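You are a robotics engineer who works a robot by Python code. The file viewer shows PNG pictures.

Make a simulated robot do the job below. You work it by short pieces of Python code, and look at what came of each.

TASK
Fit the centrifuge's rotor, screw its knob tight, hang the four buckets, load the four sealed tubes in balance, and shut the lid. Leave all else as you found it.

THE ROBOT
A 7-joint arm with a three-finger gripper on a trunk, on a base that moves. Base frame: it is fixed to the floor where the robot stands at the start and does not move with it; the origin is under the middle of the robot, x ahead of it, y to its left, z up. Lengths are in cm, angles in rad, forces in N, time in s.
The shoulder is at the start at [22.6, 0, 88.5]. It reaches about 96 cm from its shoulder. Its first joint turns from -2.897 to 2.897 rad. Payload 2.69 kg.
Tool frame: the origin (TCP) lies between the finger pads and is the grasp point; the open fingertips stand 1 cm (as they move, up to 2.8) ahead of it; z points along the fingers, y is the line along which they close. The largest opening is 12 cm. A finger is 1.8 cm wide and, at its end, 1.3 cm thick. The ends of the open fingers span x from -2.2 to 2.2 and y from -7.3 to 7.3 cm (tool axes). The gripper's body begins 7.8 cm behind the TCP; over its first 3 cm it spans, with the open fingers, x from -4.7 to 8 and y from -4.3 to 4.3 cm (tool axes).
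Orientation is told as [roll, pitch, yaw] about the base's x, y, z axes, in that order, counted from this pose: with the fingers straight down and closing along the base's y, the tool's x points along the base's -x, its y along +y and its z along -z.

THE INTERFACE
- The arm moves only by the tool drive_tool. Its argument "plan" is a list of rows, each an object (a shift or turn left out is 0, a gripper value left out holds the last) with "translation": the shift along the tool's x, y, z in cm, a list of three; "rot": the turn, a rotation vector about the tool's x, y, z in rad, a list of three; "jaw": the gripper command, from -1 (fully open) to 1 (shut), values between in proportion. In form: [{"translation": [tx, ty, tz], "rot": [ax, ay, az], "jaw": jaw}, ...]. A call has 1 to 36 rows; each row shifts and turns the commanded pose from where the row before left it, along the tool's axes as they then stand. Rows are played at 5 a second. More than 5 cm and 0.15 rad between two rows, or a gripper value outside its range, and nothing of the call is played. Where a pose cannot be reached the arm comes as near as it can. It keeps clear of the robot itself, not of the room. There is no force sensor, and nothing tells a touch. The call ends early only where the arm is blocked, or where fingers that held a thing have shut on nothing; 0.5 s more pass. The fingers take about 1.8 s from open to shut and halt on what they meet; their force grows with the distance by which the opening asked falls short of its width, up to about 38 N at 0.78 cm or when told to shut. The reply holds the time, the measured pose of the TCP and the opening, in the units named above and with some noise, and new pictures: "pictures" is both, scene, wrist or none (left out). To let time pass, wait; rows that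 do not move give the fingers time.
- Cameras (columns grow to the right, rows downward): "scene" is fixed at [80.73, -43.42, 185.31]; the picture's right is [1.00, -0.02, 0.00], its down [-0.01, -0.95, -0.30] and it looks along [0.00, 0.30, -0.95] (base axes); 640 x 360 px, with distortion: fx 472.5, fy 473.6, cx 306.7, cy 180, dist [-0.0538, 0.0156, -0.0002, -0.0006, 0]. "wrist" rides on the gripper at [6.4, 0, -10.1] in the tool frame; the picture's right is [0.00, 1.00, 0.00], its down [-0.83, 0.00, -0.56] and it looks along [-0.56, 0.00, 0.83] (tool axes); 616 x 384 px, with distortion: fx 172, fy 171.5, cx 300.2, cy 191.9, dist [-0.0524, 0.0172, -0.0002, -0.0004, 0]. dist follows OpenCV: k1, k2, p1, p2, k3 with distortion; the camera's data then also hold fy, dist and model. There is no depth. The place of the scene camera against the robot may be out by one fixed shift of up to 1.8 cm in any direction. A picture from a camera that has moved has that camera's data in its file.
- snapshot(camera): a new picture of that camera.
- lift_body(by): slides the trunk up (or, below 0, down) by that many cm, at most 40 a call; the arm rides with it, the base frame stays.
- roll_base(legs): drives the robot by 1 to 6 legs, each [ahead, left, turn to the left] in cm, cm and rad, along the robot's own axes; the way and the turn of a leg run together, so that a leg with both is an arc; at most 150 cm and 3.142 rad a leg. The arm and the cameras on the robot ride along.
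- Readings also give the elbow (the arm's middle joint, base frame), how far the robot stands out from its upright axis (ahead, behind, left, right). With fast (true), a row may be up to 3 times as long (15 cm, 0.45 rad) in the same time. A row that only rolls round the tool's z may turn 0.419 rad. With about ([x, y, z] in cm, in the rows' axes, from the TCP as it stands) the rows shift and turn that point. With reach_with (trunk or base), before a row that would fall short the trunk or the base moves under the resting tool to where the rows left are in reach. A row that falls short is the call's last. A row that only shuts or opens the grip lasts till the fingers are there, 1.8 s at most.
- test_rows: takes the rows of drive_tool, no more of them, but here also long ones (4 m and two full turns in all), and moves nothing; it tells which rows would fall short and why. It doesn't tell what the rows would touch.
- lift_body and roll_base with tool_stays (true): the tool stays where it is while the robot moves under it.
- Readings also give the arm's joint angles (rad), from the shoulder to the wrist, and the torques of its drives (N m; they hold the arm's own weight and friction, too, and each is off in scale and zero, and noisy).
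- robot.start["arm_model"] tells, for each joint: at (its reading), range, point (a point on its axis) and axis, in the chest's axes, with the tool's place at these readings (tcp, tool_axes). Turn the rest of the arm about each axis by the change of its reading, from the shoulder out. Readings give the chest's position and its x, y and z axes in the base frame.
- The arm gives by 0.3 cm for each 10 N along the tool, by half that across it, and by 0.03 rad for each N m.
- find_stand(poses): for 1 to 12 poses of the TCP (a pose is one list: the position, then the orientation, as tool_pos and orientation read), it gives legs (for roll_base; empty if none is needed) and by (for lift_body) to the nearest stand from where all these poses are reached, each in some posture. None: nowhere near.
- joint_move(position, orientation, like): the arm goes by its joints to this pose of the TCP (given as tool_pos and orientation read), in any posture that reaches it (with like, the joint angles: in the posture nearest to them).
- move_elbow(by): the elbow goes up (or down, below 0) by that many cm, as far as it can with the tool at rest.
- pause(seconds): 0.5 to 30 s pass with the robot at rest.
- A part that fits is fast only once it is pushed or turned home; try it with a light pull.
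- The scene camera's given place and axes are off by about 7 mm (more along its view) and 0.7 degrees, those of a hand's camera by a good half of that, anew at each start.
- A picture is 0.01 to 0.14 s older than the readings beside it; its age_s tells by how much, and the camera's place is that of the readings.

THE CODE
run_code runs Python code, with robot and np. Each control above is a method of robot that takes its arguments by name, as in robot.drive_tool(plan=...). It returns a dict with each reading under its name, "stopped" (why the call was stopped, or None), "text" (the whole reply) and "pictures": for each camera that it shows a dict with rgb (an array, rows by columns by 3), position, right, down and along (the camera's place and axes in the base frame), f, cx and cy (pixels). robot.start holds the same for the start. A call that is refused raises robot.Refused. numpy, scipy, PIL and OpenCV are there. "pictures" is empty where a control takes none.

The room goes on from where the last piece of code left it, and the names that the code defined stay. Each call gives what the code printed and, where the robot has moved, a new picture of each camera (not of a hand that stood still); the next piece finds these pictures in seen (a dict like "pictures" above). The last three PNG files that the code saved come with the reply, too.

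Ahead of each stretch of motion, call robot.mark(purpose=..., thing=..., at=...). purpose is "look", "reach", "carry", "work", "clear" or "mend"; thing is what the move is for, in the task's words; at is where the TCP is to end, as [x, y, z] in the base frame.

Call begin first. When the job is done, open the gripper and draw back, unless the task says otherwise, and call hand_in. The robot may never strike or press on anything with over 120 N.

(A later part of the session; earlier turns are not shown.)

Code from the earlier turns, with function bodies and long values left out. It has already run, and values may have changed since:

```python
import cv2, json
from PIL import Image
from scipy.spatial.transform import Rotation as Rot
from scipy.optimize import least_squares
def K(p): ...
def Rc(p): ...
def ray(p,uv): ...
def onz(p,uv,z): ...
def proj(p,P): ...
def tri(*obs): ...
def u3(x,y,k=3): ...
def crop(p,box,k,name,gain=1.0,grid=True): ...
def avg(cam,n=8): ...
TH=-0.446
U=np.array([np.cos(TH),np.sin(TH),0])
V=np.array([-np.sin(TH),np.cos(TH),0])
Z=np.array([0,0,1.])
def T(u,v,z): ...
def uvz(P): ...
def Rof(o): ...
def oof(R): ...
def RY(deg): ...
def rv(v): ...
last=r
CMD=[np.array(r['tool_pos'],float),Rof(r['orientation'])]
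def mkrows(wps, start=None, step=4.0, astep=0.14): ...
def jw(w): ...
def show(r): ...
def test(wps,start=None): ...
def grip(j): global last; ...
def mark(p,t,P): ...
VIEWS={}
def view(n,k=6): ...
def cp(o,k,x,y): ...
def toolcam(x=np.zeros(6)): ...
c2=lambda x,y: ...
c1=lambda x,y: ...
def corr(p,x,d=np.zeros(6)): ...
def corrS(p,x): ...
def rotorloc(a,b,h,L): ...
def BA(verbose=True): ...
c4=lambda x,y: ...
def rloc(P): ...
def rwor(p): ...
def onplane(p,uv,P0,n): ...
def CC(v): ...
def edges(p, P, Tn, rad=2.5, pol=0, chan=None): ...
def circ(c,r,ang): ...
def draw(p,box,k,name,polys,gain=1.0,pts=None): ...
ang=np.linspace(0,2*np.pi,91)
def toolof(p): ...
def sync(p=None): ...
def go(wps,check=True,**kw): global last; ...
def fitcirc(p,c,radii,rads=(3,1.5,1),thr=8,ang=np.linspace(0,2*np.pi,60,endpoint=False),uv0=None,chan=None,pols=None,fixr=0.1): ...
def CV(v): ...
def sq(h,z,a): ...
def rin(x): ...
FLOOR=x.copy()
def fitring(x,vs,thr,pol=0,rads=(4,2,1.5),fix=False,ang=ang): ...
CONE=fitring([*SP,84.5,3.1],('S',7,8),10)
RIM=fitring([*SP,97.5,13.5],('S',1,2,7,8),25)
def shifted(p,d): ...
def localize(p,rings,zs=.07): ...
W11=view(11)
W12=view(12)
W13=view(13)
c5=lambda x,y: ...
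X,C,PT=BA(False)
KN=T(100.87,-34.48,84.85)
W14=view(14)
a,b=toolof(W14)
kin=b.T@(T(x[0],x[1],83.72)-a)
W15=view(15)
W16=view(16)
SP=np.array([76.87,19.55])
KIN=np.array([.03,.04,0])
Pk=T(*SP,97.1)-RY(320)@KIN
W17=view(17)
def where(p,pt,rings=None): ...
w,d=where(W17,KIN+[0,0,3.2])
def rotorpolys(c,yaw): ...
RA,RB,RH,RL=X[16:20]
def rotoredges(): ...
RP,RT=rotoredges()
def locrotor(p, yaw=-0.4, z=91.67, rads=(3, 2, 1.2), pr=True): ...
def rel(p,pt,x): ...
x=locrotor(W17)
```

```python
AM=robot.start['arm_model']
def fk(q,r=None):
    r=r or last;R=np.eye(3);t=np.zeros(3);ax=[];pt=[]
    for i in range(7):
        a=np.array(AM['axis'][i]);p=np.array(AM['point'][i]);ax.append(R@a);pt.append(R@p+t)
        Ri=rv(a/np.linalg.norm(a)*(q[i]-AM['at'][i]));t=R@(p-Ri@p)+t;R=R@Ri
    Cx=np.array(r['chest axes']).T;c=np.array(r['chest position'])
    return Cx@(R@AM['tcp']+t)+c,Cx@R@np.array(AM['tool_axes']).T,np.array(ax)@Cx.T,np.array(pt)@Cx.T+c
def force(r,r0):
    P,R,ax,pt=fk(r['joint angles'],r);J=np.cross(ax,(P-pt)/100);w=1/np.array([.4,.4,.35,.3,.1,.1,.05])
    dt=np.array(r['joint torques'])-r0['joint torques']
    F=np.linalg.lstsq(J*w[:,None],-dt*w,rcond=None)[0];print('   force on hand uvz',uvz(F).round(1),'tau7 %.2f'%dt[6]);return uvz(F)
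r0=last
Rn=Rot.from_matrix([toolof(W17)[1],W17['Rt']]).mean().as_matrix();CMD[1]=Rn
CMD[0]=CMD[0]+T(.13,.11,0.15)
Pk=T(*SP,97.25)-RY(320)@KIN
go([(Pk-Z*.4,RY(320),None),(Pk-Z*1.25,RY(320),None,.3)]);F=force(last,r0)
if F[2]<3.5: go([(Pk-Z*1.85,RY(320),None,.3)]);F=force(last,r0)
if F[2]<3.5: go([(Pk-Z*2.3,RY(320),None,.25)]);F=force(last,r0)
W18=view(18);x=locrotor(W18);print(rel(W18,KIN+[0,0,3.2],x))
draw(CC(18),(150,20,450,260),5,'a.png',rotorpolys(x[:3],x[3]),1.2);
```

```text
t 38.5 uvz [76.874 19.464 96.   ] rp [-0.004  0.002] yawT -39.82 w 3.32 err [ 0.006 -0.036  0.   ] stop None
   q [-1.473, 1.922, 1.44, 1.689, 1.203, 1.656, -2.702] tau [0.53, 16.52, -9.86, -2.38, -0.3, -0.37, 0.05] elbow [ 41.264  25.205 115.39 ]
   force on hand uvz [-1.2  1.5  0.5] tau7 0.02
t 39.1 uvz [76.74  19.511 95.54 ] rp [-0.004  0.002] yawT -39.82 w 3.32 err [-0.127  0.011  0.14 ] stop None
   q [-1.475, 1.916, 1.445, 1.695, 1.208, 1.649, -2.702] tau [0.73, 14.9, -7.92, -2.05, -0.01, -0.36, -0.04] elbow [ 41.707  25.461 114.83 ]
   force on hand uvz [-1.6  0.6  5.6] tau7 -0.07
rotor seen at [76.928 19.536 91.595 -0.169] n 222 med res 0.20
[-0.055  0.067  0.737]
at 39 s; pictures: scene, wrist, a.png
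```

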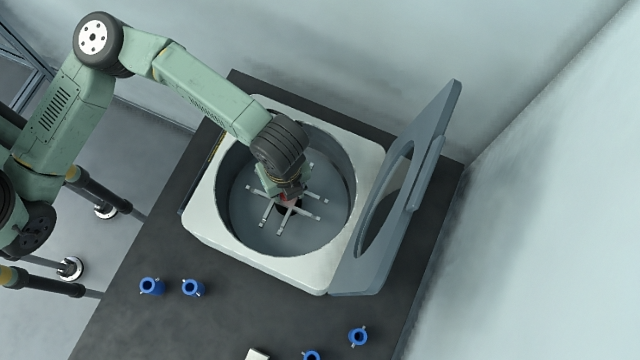

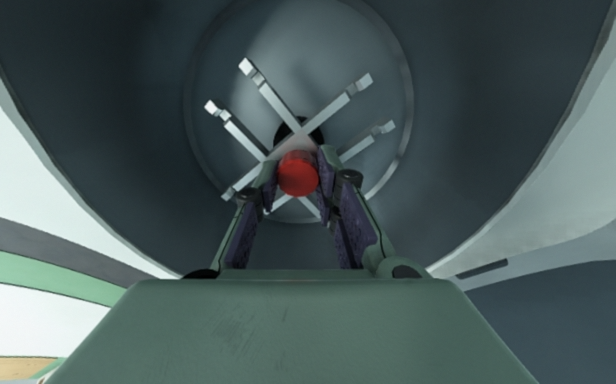

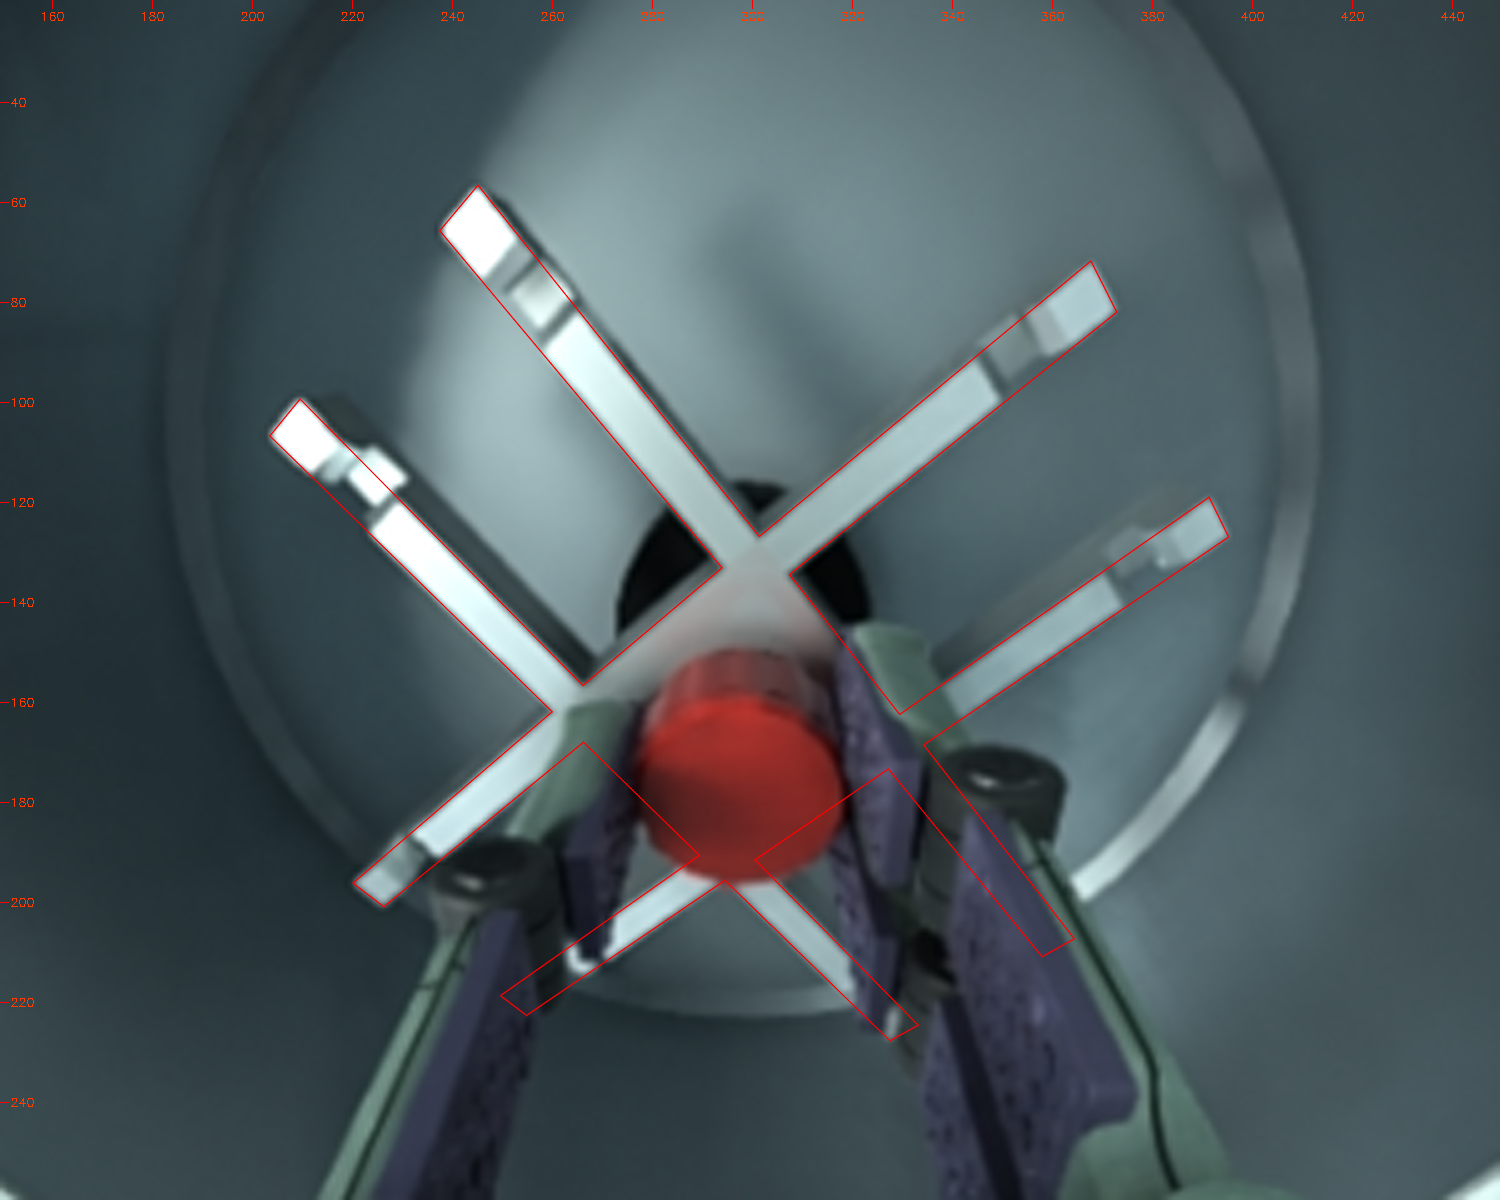

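```python
def screw(y0,y1,dz,st=14):
    n=int(np.ceil(abs(y1-y0)/st));z0=CMD[0][2]
    return go([(T(*SPk,z0-dz*k/n)-RY(y0+(y1-y0)*k/n)@KIN,RY(y0+(y1-y0)*k/n),None) for k in range(1,n+1)],astep=.149 if st<9 else .41)
SPk=SP+[.02,-.03]
mark('work','knob',T(*SP,94.9))
def state(n):
    F=force(last,r0);w=view(n);x=locrotor(w);print('   knob bottom rel',rel(w,KIN+[0,0,3.2],x));return w
screw(320,200,.15,8.4);W19=state(19)
crop(W19,(200,90,400,240),5,'a.png',1.2);
```

```text
t 42.7 uvz [76.612 19.616 95.61 ] rp [-0.003 -0.002] yawT 200.31 w 3.32 err [-0.236  0.069  0.36 ] stop None
   q [-1.452, 1.785, 1.333, 1.698, 1.325, 1.777, -0.649] tau [1.59, 14.52, -8.53, -1.79, 0.61, -1.39, 0.04] elbow [ 42.307  26.524 111.04 ]
   force on hand uvz [-6.4 -0.1  6.3] tau7 0.01
rotor seen at [76.763 19.567 91.587 -0.179] n 210 med res 0.20
   knob bottom rel [0.106 0.088 0.706]
at 43 s; pictures: scene, wrist, a.png
```

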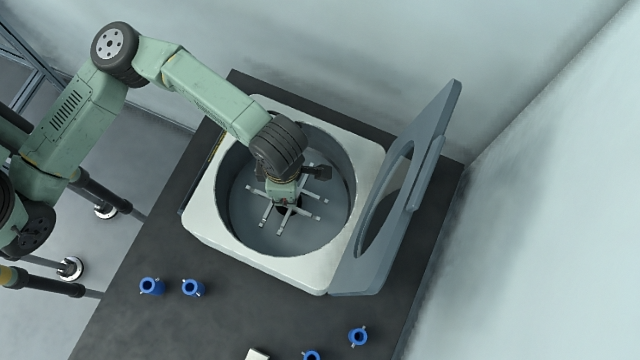

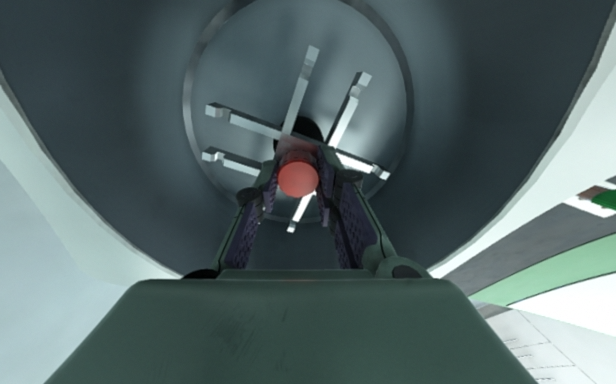

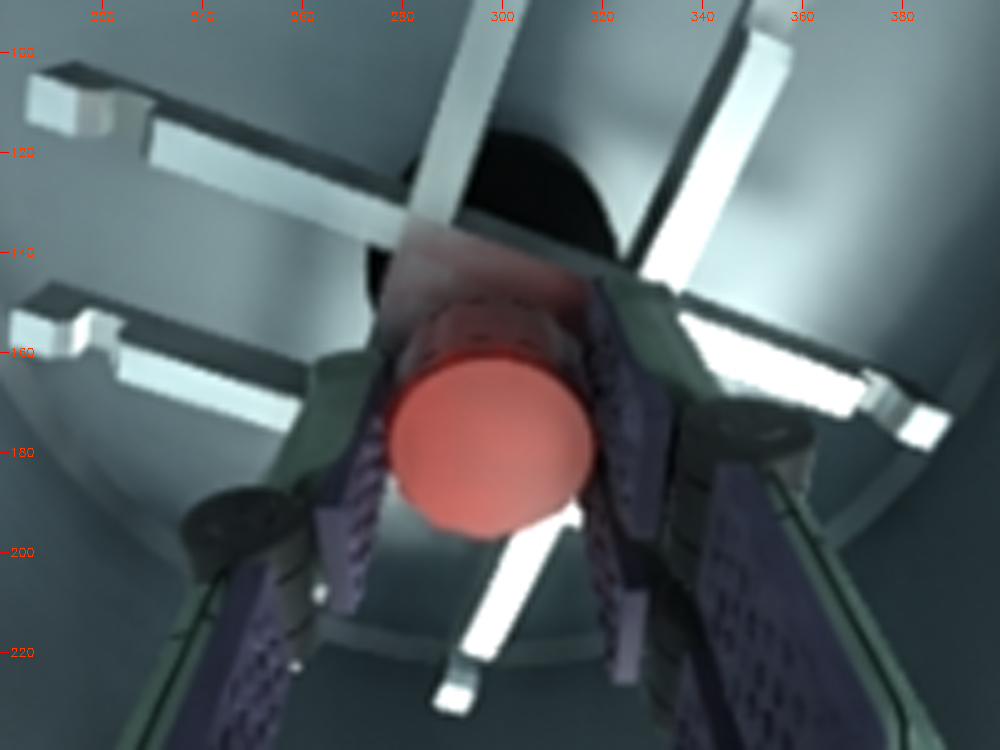

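```python
SPk=SPk+[-.09,0]
screw(200,80,.08,8.4);W20=state(20)
if abs(last['joint torques'][6])<.2:
    screw(80,0,.06,8.4);W21=state(21)
crop(VIEWS[max(k for k in VIEWS if k!='S')],(200,90,400,240),5,'a.png',1.2);
```

```text
t 46.0 uvz [76.768 19.547 95.52 ] rp [ 0.    -0.004] yawT 80.39 w 3.32 err [-0.077  0.004  0.35 ] stop None
   q [-1.457, 1.813, 1.356, 1.696, 1.304, 1.747, 1.449] tau [1.67, 14.02, -7.11, -0.21, -0.87, -0.76, 0.03] elbow [ 42.177  26.24  111.75 ]
   force on hand uvz [-1.8  4.6  8.6] tau7 0.00
rotor seen at [76.828 19.648 91.584 -0.134] n 211 med res 0.29
   knob bottom rel [ 0.036 -0.071  0.658]
t 48.4 uvz [76.861 19.491 95.51 ] rp [ 0.    -0.005] yawT 0.23 w 3.32 err [0.031 0.011 0.4  ] stop None
   q [-1.445, 1.751, 1.304, 1.702, 1.354, 1.803, 2.831] tau [1.18, 12.84, -5.74, 0.46, -1.01, 0.45, 0.11] elbow [ 42.541  26.869 109.88 ]
   force on hand uvz [ 3.1  4.4 11. ] tau7 0.08
rotor seen at [76.84  19.458 91.547 -0.24 ] n 233 med res 0.27
   knob bottom rel [-0.074  0.006  0.632]
at 48 s; pictures: scene, wrist, a.png
```

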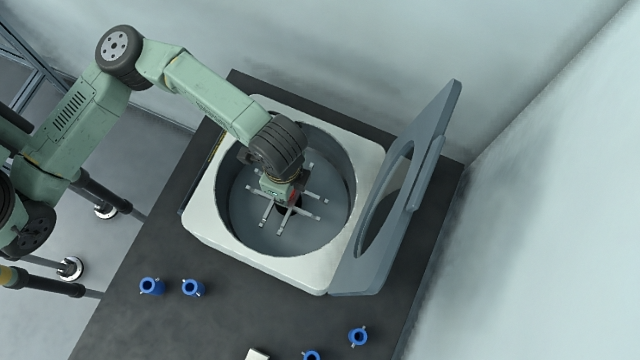

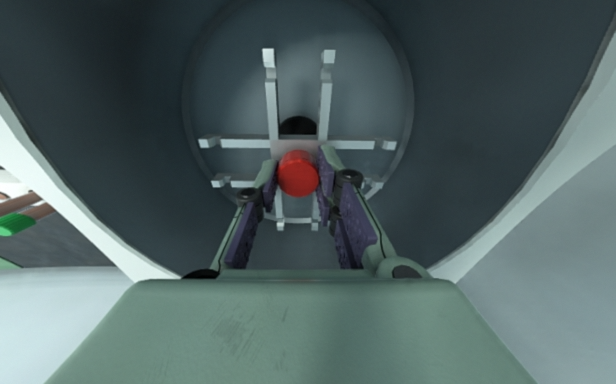

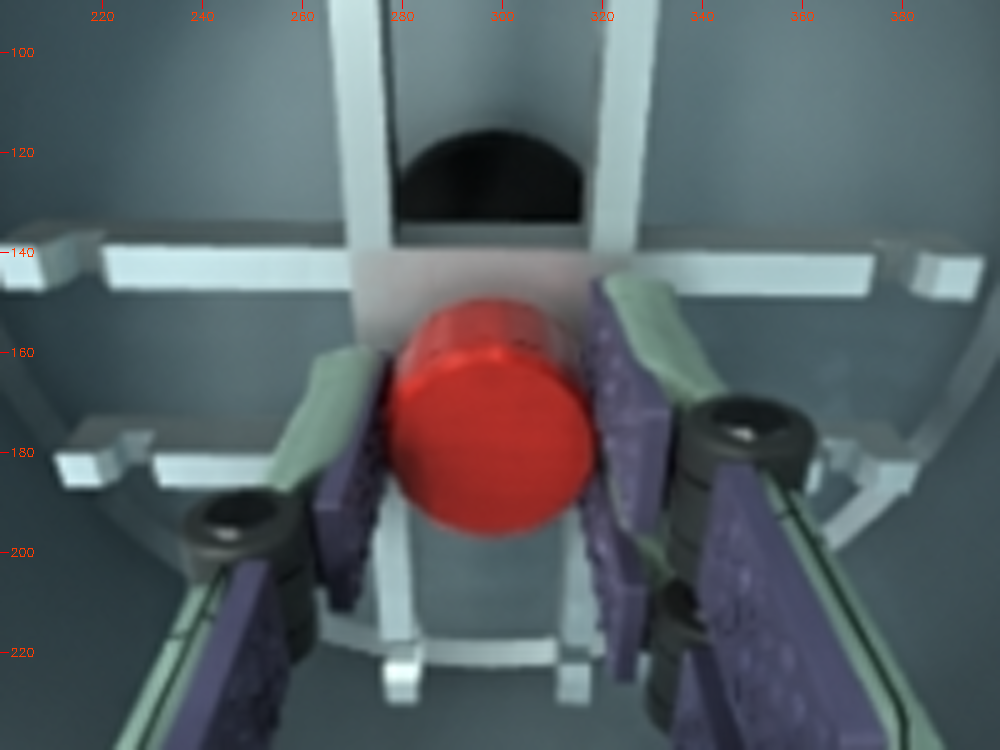

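```python
P=CMD[0].copy()
go([(P+Z*.65,CMD[1],None,.33)]);W22=state(22)
for w in(W16,W18,W19,W20,W21,W22):
    tc=toolcam(X[:6]);tc['rgb']=w['rgb'];x,q,e=fitcirc(tc,[0,0,1.2],np.array([1.66]),rads=(2,1),chan=[1,-.5,-.5],ang=np.radians(np.linspace(90,270,40))-TH,fixr=.01);print(q,T(x[0],x[1],0),x[2])
```

```text
t 49.0 uvz [76.87  19.496 95.51 ] rp [-0.002 -0.003] yawT 0.23 w 3.32 err [ 0.04   0.016 -0.25 ] stop None
   q [-1.447, 1.752, 1.302, 1.702, 1.351, 1.805, 2.831] tau [0.76, 18.35, -11.65, -0.76, -0.96, 0.36, 0.06] elbow [ 42.541  26.869 109.88 ]
   force on hand uvz [ 2.8  4.1 -5.1] tau7 0.03
rotor seen at [76.84  19.492 91.533 -0.343] n 234 med res 0.26
   knob bottom rel [-0.073  0.001  0.636]
[297.845 179.491] [-0.007  0.067  0.   ] 1.635532198600809
[297.662 179.823] [-0.037  0.052  0.   ] 1.6041022746987204
[297.591 179.655] [-0.022  0.047  0.   ] 1.632925514944536
[297.662 179.922] [-0.046  0.052  0.   ] 1.5941327883548262
[297.831 179.928] [-0.047  0.066  0.   ] 1.600898434120107
[297.798 179.982] [-0.051  0.063  0.   ] 1.5970376588233604
at 49 s; pictures: scene, wrist
```

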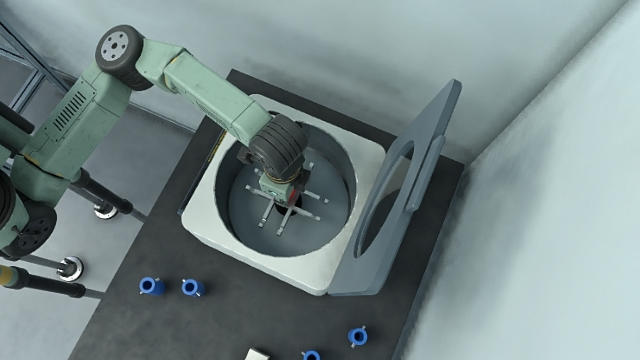

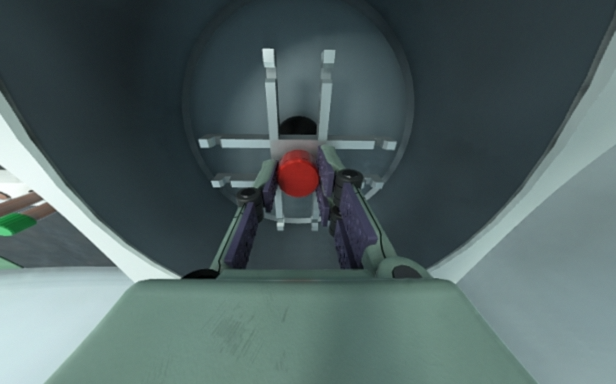

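```python
P=CMD[0]+T(.04,.06,-.17)
def rolls(P,y0,y1,st=23,j=None):
    n=int(np.ceil(abs(y1-y0)/st));return[(P,RY(y0+(y1-y0)*k/n),j) for k in range(1,n+1)]
mark('work','knob',P)
go([(P,RY(0),jw(4.8)),(P,RY(0),None),(P,RY(0),None)]+rolls(P,0,315),astep=.41)
r0=last;w=view(23);x=locrotor(w);print(rel(w,[0,0,3.2],x))
grip(1);state(24)
y=315
while y>1:
    go(rolls(P,y,y-45,15),astep=.41);y-=45;w=state('k%d'%y)
    if abs(last['joint torques'][6])>.25:break
Image.fromarray(np.hstack([crop(w,(255,135,345,225),6,None,1.2) for w in(VIEWS[23],VIEWS[24],w)])).save('a.png')
```

```text
t 52.9 uvz [76.893 19.285 95.4  ] rp [-0.001 -0.001] yawT -44.75 w 4.79 err [ 0.023 -0.255 -0.19 ] stop None
   q [-1.48, 1.977, 1.497, 1.696, 1.157, 1.588, -2.597] tau [-0.87, 16.49, -9.75, -2.9, -0.02, 0.01, 0.06] elbow [ 41.135  24.756 116.84 ]
rotor seen at [76.774 19.477 91.699 -0.199] n 210 med res 0.20
[ 0.036 -0.048  0.597]
t 53.8 uvz [76.853 19.299 95.45 ] rp [ 0.    -0.001] yawT -44.63 w 3.29 err [-0.017 -0.241 -0.14 ] stop None
   q [-1.482, 1.977, 1.496, 1.698, 1.157, 1.588, -2.597] tau [-0.08, 16.02, -9.25, -3.22, 0.02, 0.06, 0.0] elbow [ 41.14   24.492 117.03 ]
   force on hand uvz [-0.2 -0.1  1.1] tau7 -0.06
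rotor seen at [76.764 19.465 91.71  -0.213] n 222 med res 0.20
   knob bottom rel [0.017 0.034 0.634]
t 54.9 uvz [76.663 19.419 95.35 ] rp [-0.001  0.   ] yawT -89.95 w 3.29 err [-0.207 -0.121 -0.24 ] stop None
   q [-1.475, 1.901, 1.429, 1.7, 1.223, 1.662, -1.836] tau [0.7, 16.23, -10.07, -3.59, 0.48, -0.7, 0.06] elbow [ 41.661  25.65  114.37 ]
   force on hand uvz [-3.8 -0.8  0.6] tau7 0.00
rotor seen at [76.749 19.572 91.672 -0.232] n 234 med res 0.20
   knob bottom rel [0.03  0.035 0.614]
t 55.8 uvz [76.628 19.491 95.47 ] rp [-0.001 -0.004] yawT -134.93 w 3.29 err [-0.242 -0.049 -0.12 ] stop None
   q [-1.463, 1.826, 1.367, 1.7, 1.285, 1.737, -1.077] tau [2.01, 16.64, -10.88, -2.7, 0.56, -1.59, 0.09] elbow [ 41.784  26.296 112.45 ]
   force on hand uvz [-7.3  0.4  0.2] tau7 0.03
rotor seen at [76.792 19.543 91.527 -0.184] n 218 med res 0.20
   knob bottom rel [0.032 0.037 0.609]
t 56.9 uvz [76.677 19.481 95.47 ] rp [-0.003 -0.008] yawT 180.14 w 3.29 err [-0.193 -0.059 -0.12 ] stop None
   q [-1.456, 1.803, 1.349, 1.698, 1.309, 1.765, -0.293] tau [2.54, 17.22, -11.09, -1.76, -0.28, -1.0, 0.05] elbow [ 42.104  26.161 111.66 ]
   force on hand uvz [-3.9  3.2 -1.5] tau7 -0.01
rotor seen at [76.767 19.635 91.48  -0.154] n 237 med res 0.20
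   knob bottom rel [0.037 0.034 0.608]
t 57.8 uvz [76.662 19.607 95.39 ] rp [ 0.   -0.01] yawT 135.28 w 3.29 err [-0.208  0.067 -0.2  ] stop None
   q [-1.454, 1.794, 1.342, 1.7, 1.321, 1.77, 0.485] tau [3.59, 16.71, -11.78, -1.23, -0.79, -1.5, 0.08] elbow [ 41.953  26.499 111.56 ]
   force on hand uvz [-5.3  5.8 -1.7] tau7 0.02
rotor seen at [76.731 19.641 91.603 -0.131] n 213 med res 0.20
   knob bottom rel [0.044 0.023 0.589]
t 58.9 uvz [76.864 19.648 95.42 ] rp [-0.002 -0.008] yawT 90.07 w 3.29 err [-0.006  0.108 -0.17 ] stop None
   q [-1.454, 1.784, 1.333, 1.702, 1.333, 1.773, 1.269] tau [2.86, 16.61, -11.52, -0.7, -0.99, -0.87, 0.03] elbow [ 42.536  26.346 111.03 ]
   force on hand uvz [-2.4  6.  -1.7] tau7 -0.03
rotor seen at [76.822 19.729 91.661 -0.022] n 237 med res 0.30
   knob bottom rel [0.045 0.009 0.556]
t 59.9 uvz [76.913 19.66  95.3  ] rp [ 0.001 -0.007] yawT 45.09 w 3.29 err [ 0.043  0.12  -0.29 ] stop None
   q [-1.459, 1.803, 1.347, 1.702, 1.314, 1.752, 2.061] tau [1.5, 16.5, -10.8, -0.37, -0.98, -0.1, 0.02] elbow [ 41.994  26.552 111.44 ]
   force on hand uvz [ 0.8  5.  -0.9] tau7 -0.04
rotor seen at [76.774 19.593 91.59  -0.09 ] n 213 med res 0.27
   knob bottom rel [0.028 0.008 0.546]
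t 60.8 uvz [76.923 19.454 95.44 ] rp [ 0.    -0.004] yawT 0.11 w 3.29 err [ 0.053 -0.086 -0.15 ] stop None
   q [-1.454, 1.787, 1.337, 1.7, 1.321, 1.765, 2.843] tau [0.76, 17.25, -10.71, -1.11, -0.63, 0.51, 0.04] elbow [ 42.198  26.683 111.09 ]
   force on hand uvz [ 2.6  3.  -2.4] tau7 -0.02
rotor seen at [76.861 19.53  91.615 -0.229] n 233 med res 0.29
   knob bottom rel [0.009 0.024 0.526]
at 61 s; pictures: scene, wrist, a.png
```

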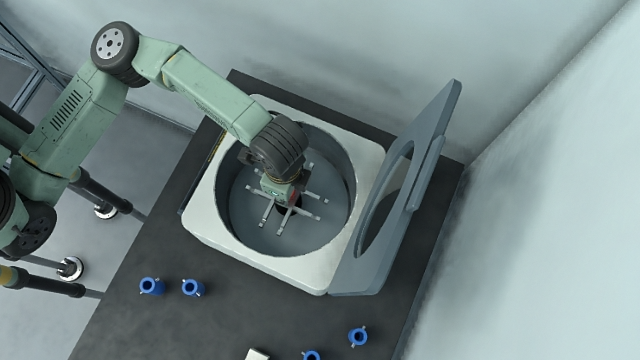

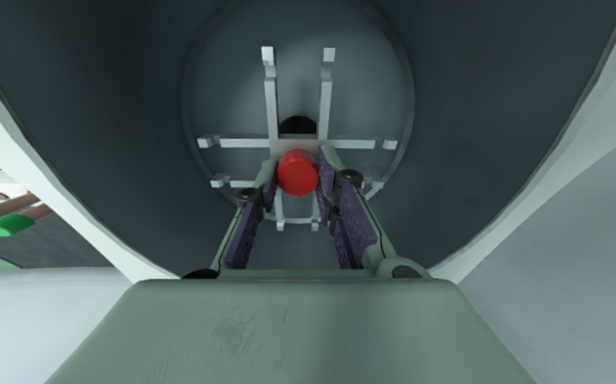

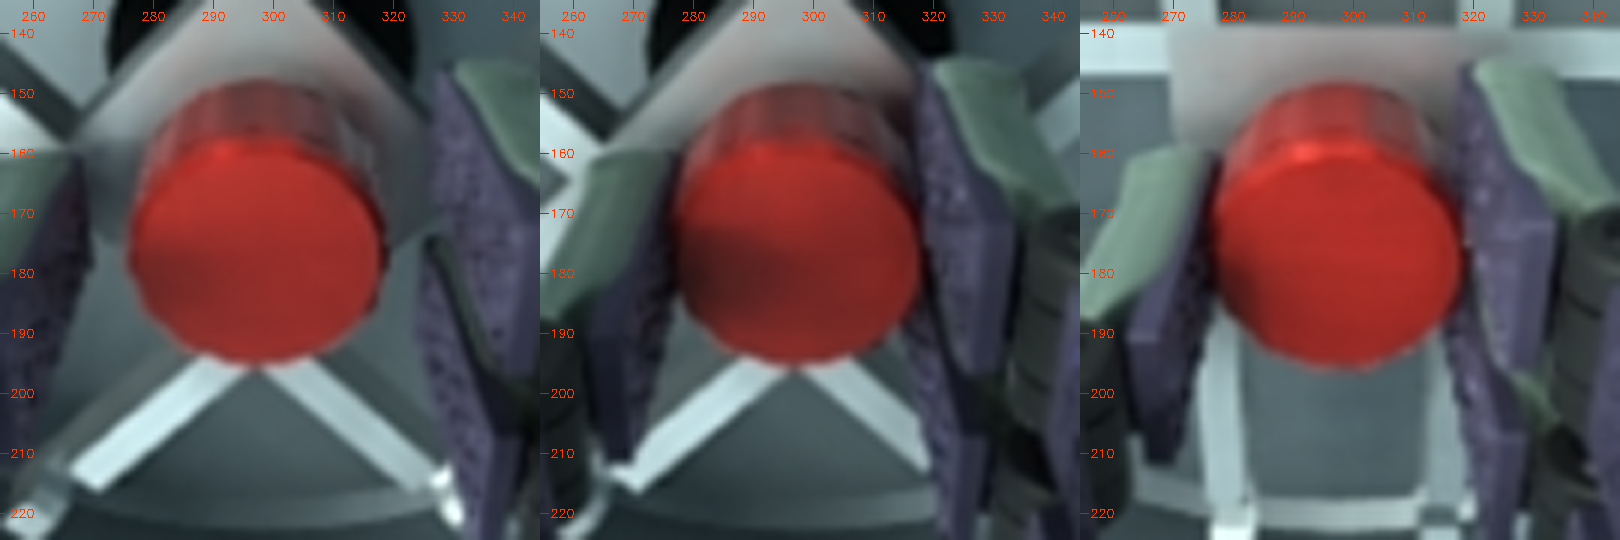

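```python
tc=toolcam(X[:6]);print('knob lower edge z in tool',[onplane(tc,(297.5,148.5),np.array([x,0,0]),np.array([1.,0,0]))[2] for x in(1.65,1.7,1.75)])
YAW=[0]
def stroke(tag,chunks):
    P=CMD[0].copy()
    go([(P,RY(YAW[0]),jw(4.8)),(P,RY(YAW[0]),None),(P,RY(YAW[0]),None)]+rolls(P,YAW[0],320),astep=.41);YAW[0]=320
    grip(1)
    for y1 in chunks:
        go(rolls(P,YAW[0],y1,20.5),astep=.41);YAW[0]=y1;w=state('%s_%d'%(tag,y1))
        if abs(last['joint torques'][6])>.22:return True,w
    return False,w
def stroke(tag,chunks,shift):
    P=CMD[0]+shift
    go([(P,RY(YAW[0]),jw(4.8)),(P,RY(YAW[0]),None),(P,RY(YAW[0]),None)]+rolls(P,YAW[0],320),astep=.41);YAW[0]=320
    grip(1)
    for y1 in chunks:
        go(rolls(P,YAW[0],y1,20.5),astep=.41);YAW[0]=y1;w=state('%s_%d'%(tag,y1))
        if abs(last['joint torques'][6])>.22:return True,w
    return False,w
tight,w=stroke('s3',[158,-4],T(-.04,.04,-.14))
if not tight: tight,w=stroke('s4',[158,-4],T(0,0,-.11))
print(tight)
```

```text
knob lower edge z in tool [np.float64(3.5765563410587884), np.float64(3.435819122752072), np.float64(3.2950819044453574)]
t 64.7 uvz [76.745 19.502 95.34 ] rp [-0.001  0.001] yawT -39.65 w 4.8 err [-0.085 -0.078 -0.11 ] stop None
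   q [-1.484, 1.972, 1.492, 1.7, 1.164, 1.593, -2.688] tau [-0.06, 15.48, -9.72, -2.75, -0.05, -0.05, 0.02] elbow [ 41.201  24.455 116.7  ]
t 65.6 uvz [76.718 19.512 95.31 ] rp [-0.001  0.001] yawT -39.65 w 3.32 err [-0.112 -0.068 -0.14 ] stop None
   q [-1.485, 1.97, 1.492, 1.702, 1.164, 1.592, -2.688] tau [0.24, 15.56, -9.22, -2.88, -0.05, 0.07, 0.0] elbow [ 40.75   24.959 116.88 ]
t 67.6 uvz [76.781 19.542 95.32 ] rp [-0.001 -0.004] yawT 158.37 w 3.32 err [-0.049 -0.038 -0.13 ] stop None
   q [-1.459, 1.81, 1.358, 1.7, 1.304, 1.749, 0.087] tau [2.27, 17.23, -11.81, -1.96, -0.21, -1.11, 0.02] elbow [ 42.189  26.423 111.59 ]
   force on hand uvz [-4.4  3.  -2.6] tau7 -0.04
rotor seen at [76.768 19.604 91.552 -0.208] n 213 med res 0.20
   knob bottom rel [0.116 0.026 0.436]
t 69.7 uvz [76.967 19.409 95.3  ] rp [ 0.    -0.005] yawT -4.13 w 3.32 err [ 0.137 -0.171 -0.15 ] stop None
   q [-1.445, 1.747, 1.306, 1.703, 1.356, 1.803, 2.906] tau [0.94, 16.84, -11.06, -0.46, -0.77, 0.28, 0.0] elbow [ 42.524  26.65  109.57 ]
   force on hand uvz [ 2.1  3.9 -2.3] tau7 -0.06
rotor seen at [76.937 19.493 91.475 -0.357] n 224 med res 0.22
   knob bottom rel [-0.059  0.011  0.38 ]
t 73.7 uvz [76.928 19.235 95.18 ] rp [-0.003  0.002] yawT -39.59 w 4.84 err [ 0.098 -0.345 -0.16 ] stop None
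   q [-1.482, 1.991, 1.511, 1.7, 1.148, 1.576, -2.681] tau [-0.63, 15.68, -9.34, -3.15, 0.13, -0.04, 0.07] elbow [ 41.231  24.58  117.29 ]
t 74.6 uvz [76.92  19.276 95.18 ] rp [-0.003  0.002] yawT -39.71 w 3.32 err [ 0.09  -0.304 -0.16 ] stop None
   q [-1.482, 1.99, 1.511, 1.7, 1.148, 1.574, -2.679] tau [-0.07, 15.14, -9.29, -3.04, -0.15, 0.19, 0.02] elbow [ 41.231  24.58  117.29 ]
t 76.7 uvz [76.676 19.669 95.11 ] rp [-0.004  0.   ] yawT 158.37 w 3.32 err [-0.154  0.089 -0.23 ] stop None
   q [-1.466, 1.836, 1.379, 1.703, 1.283, 1.721, 0.094] tau [2.26, 15.52, -10.88, -1.71, -0.18, -1.26, 0.02] elbow [ 41.875  26.129 112.52 ]
   force on hand uvz [-5.1  3.   1.2] tau7 -0.04
rotor seen at [76.744 19.625 91.553 -0.239] n 214 med res 0.21
   knob bottom rel [0.083 0.022 0.34 ]
t 78.7 uvz [76.893 19.54  95.13 ] rp [-0.002  0.   ] yawT -3.90 w 3.32 err [ 0.063 -0.04  -0.21 ] stop None
   q [-1.449, 1.763, 1.319, 1.702, 1.342, 1.787, 2.904] tau [0.66, 17.45, -10.65, -0.11, -0.44, 0.16, 0.05] elbow [ 42.452  26.616 109.89 ]
   force on hand uvz [ 1.3  3.  -1.8] tau7 -0.01
rotor seen at [76.91  19.587 91.591 -0.071] n 222 med res 0.28
   knob bottom rel [-0.037  0.028  0.296]
False
at 79 s; pictures: scene, wrist
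```

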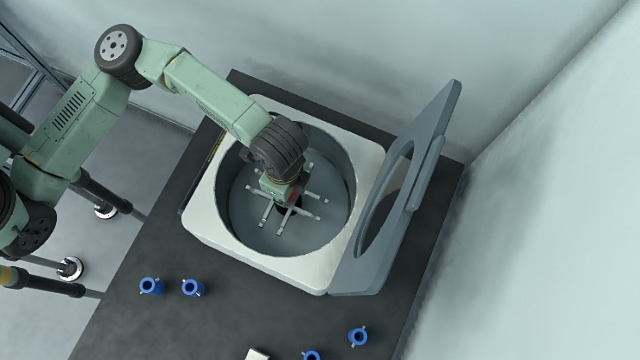

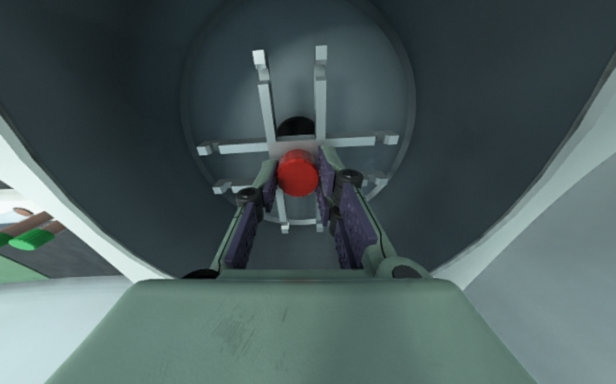

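```python
tight,w=stroke('s5',[212,104,-4],T(0,0,-.11))
if not tight: tight,w=stroke('s6',[212,104,-4],T(0,0,-.11))
print(tight,YAW)
crop(w,(200,90,400,240),5,'a.png',1.2);
```

```text
t 82.8 uvz [76.884 19.558 95.12 ] rp [-0.001  0.002] yawT -39.88 w 4.8 err [ 0.054 -0.022 -0.11 ] stop None
   q [-1.48, 1.951, 1.482, 1.7, 1.182, 1.606, -2.69] tau [-0.56, 16.16, -9.69, -2.64, 0.02, -0.02, -0.02] elbow [ 41.382  24.818 116.15 ]
t 83.7 uvz [76.78  19.475 95.06 ] rp [ 0.002 -0.001] yawT -39.82 w 3.3 err [-0.05  -0.105 -0.17 ] stop None
   q [-1.484, 1.953, 1.482, 1.703, 1.182, 1.602, -2.693] tau [-0.25, 16.28, -9.16, -3.39, 0.11, 0.07, -0.01] elbow [ 41.24   25.139 116.28 ]
t 85.3 uvz [76.75 19.56 95.07] rp [-0.001 -0.002] yawT -147.77 w 3.3 err [-0.08 -0.02 -0.16] stop None
   q [-1.464, 1.82, 1.37, 1.703, 1.292, 1.731, -0.848] tau [1.3, 16.5, -10.69, -2.17, 0.14, -1.15, 0.02] elbow [ 41.764  26.431 112.25 ]
   force on hand uvz [-4.9  1.4  0.2] tau7 -0.04
rotor seen at [76.717 19.518 91.564 -0.221] n 193 med res 0.21
   knob bottom rel [0.125 0.087 0.267]
t 87.0 uvz [76.868 19.406 95.11 ] rp [-0.002 -0.005] yawT 104.85 w 3.26 err [ 0.038 -0.174 -0.12 ] stop None
   q [-1.454, 1.789, 1.342, 1.705, 1.325, 1.765, 1.011] tau [-0.09, 16.4, -10.2, -1.19, -0.05, -0.28, 0.4] elbow [ 42.127  26.205 110.77 ]
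   force on hand uvz [-0.9  1.3  0.3] tau7 0.34
rotor seen at [76.76  19.607 91.651 -0.176] n 223 med res 0.29
   knob bottom rel [ 0.121 -0.226  0.298]
True [104]
at 87 s; pictures: scene, wrist, a.png
```

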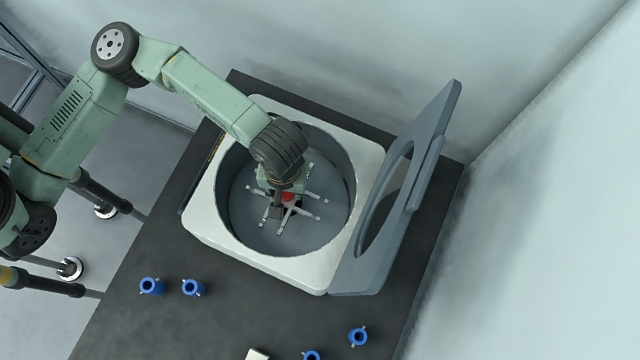

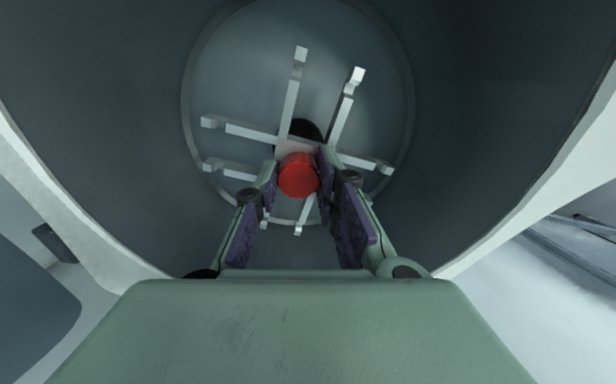

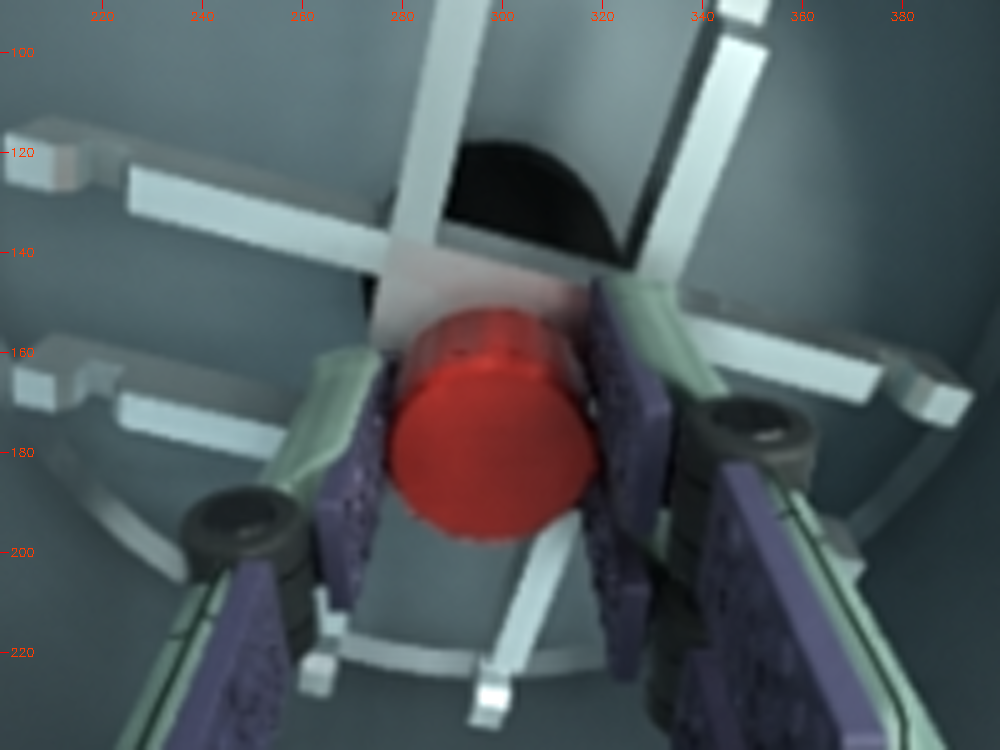

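```python
wa=view('ta',12);P=CMD[0].copy()
go(rolls(P,104,93,5.5));YAW[0]=93;state('tb');wb=view('tb',12)
def ortho(p,c,half,k,gain=1.3):
    n=int(2*half*k);g=(np.arange(n)+.5)/k-half
    vv,uu=np.meshgrid(-g,-g);Pw=T(*c)+uu.reshape(-1,1)*U+vv.reshape(-1,1)*V
    q=proj(p,Pw).reshape(n,n,2).astype(np.float32)
    return (cv2.remap(np.array(p['rgb'],np.float32),q[...,0],q[...,1],cv2.INTER_CUBIC)*gain).clip(0,255).astype(np.uint8)
ims=[]
for w in(wa,wb):
    x=locrotor(w);ims.append(ortho(CC(w),[x[0],x[1],x[2]+2.25],2.6,130,1.5))
    a=np.linspace(0,2*np.pi,360,endpoint=False);Pc,Tn=circ([x[0],x[1],x[2]+2.25],1.66,a);e,n,st=edges(CC(w),Pc,Tn,2.5,chan=[1,-.5,-.5])
    rr=((e-proj(CC(w),Pc))*n).sum(1)[45:155];aa=a[45:155];rr=rr-np.polyval(np.polyfit(aa,rr,3),aa)
    print([(m,round(abs(np.mean(rr*np.exp(1j*m*aa))),3),round(np.degrees(np.angle(np.mean(rr*np.exp(1j*m*aa))))/m,1)) for m in(10,12,14,16,18,20,24)])
Image.fromarray(np.hstack(ims)).save('a.png')
```

```text
t 87.9 uvz [76.679 19.593 95.24 ] rp [ 0.002 -0.002] yawT 94.02 w 3.26 err [-0.151  0.013  0.01 ] stop None
   q [-1.461, 1.822, 1.374, 1.702, 1.295, 1.731, 1.211] tau [1.89, 15.81, -10.27, -0.44, -0.72, -0.32, 0.46] elbow [ 41.907  26.156 112.28 ]
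   force on hand uvz [-0.6  4.4  1.1] tau7 0.40
rotor seen at [76.816 19.714 91.639 -0.148] n 242 med res 0.26
   knob bottom rel [ 0.06  -0.13   0.287]
rotor seen at [76.76  19.607 91.65  -0.175] n 223 med res 0.27
[(10, np.float64(0.039), np.float64(11.9)), (12, np.float64(0.018), np.float64(-8.9)), (14, np.float64(0.041), np.float64(1.4)), (16, np.float64(0.019), np.float64(-10.6)), (18, np.float64(0.018), np.float64(-6.0)), (20, np.float64(0.003), np.float64(0.8)), (24, np.float64(0.013), np.float64(6.3))]
rotor seen at [76.816 19.714 91.64  -0.147] n 242 med res 0.28
[(10, np.float64(0.02), np.float64(-14.3)), (12, np.float64(0.029), np.float64(-12.3)), (14, np.float64(0.059), np.float64(4.6)), (16, np.float64(0.025), np.float64(-5.3)), (18, np.float64(0.016), np.float64(-6.0)), (20, np.float64(0.01), np.float64(2.4)), (24, np.float64(0.004), np.float64(-0.1))]
at 88 s; pictures: scene, wrist, a.png
```

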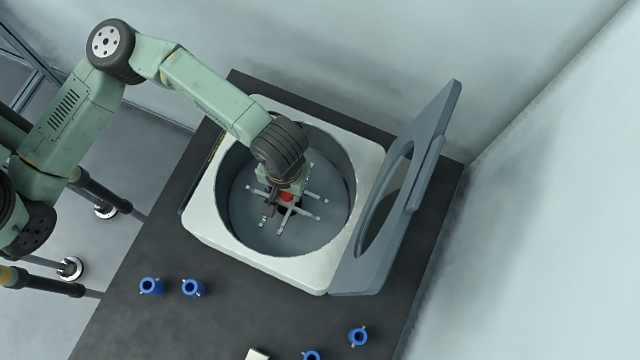

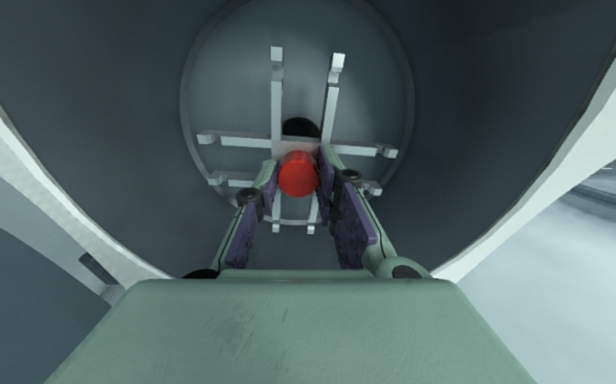

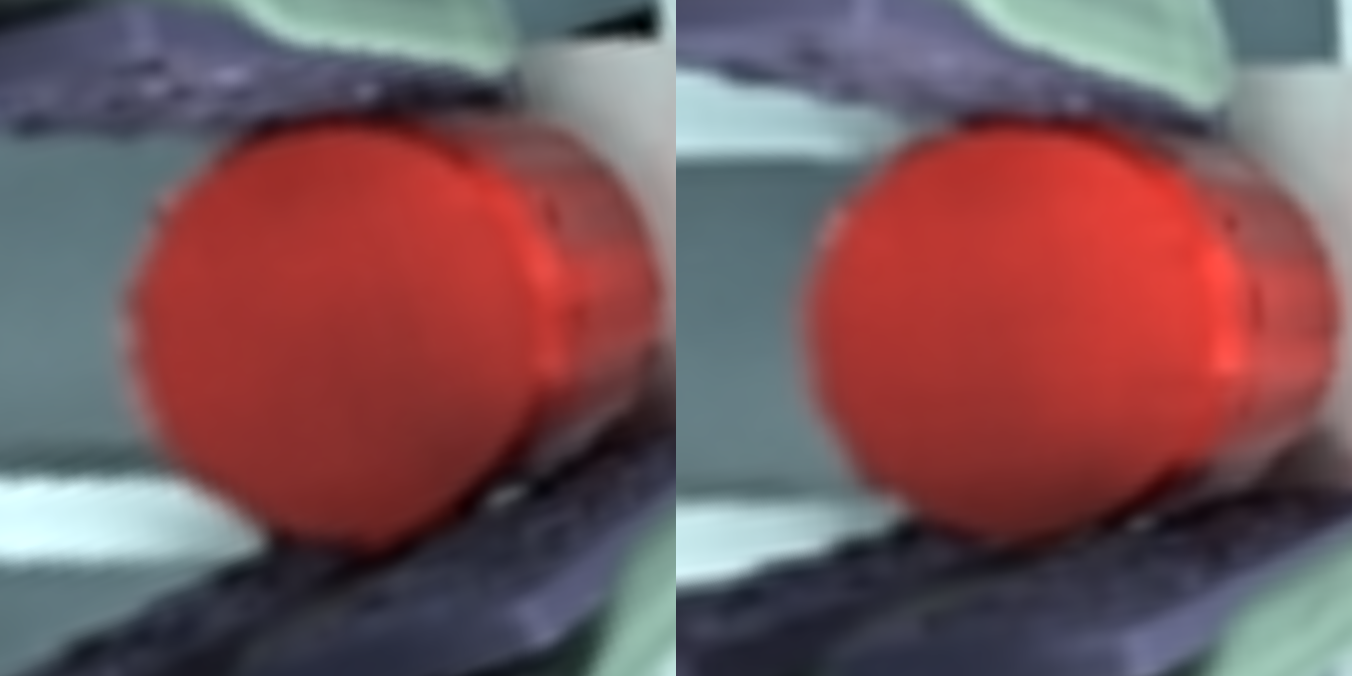

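```python
def bpolys(c,yaw,dz=1.7,rp=2.4):
    d=U*np.cos(np.radians(yaw))+V*np.sin(np.radians(yaw));c=np.array(c);P=T(*c)-Z*dz;n=np.cross(Z,d)
    ring=lambda r:P+d*r+.27*(np.cos(ang)[:,None]*n+np.sin(ang)[:,None]*Z)
    return[circ(c,1.53,ang)[0],circ(c-[0,0,7.6],1.53,ang)[0],ring(rp),ring(-rp)]
def patch(p,P,h,k,polys,gain=1.2):
    q=proj(p,P)[0].astype(int);H,W=p['rgb'].shape[:2];x0=int(np.clip(q[0]-h,0,W-2*h));y0=int(np.clip(q[1]-h,0,H-2*h))
    return draw(p,(x0,y0,x0+2*h,y0+2*h),k,None,polys,gain)
BY={'b1':63,'b2':-18,'b3':83,'b4':-6}
L=[patch(C[v],PT[b]-Z*2,28,8,bpolys(uvz(PT[b]),BY[b])) for b,v in[('b1',1),('b1',2),('b1',7),('b1','S'),('b2',0),('b2',2),('b2',7),('b2','S'),('b3',1),('b3','S'),('b4',8),('b4',3)]]
Image.fromarray(np.vstack([np.hstack(L[i:i+4]) for i in(0,4,8)])).save('a.png')
print({b:uvz(PT[b]) for b in BY})
```

```text
{'b1': array([59.059, -8.493, 89.265]), 'b2': array([66.971, -5.244, 89.16 ]), 'b3': array([101.201,   0.046,  89.357]), 'b4': array([94.545, -7.46 , 89.338])}
at 88 s; pictures: a.png
```

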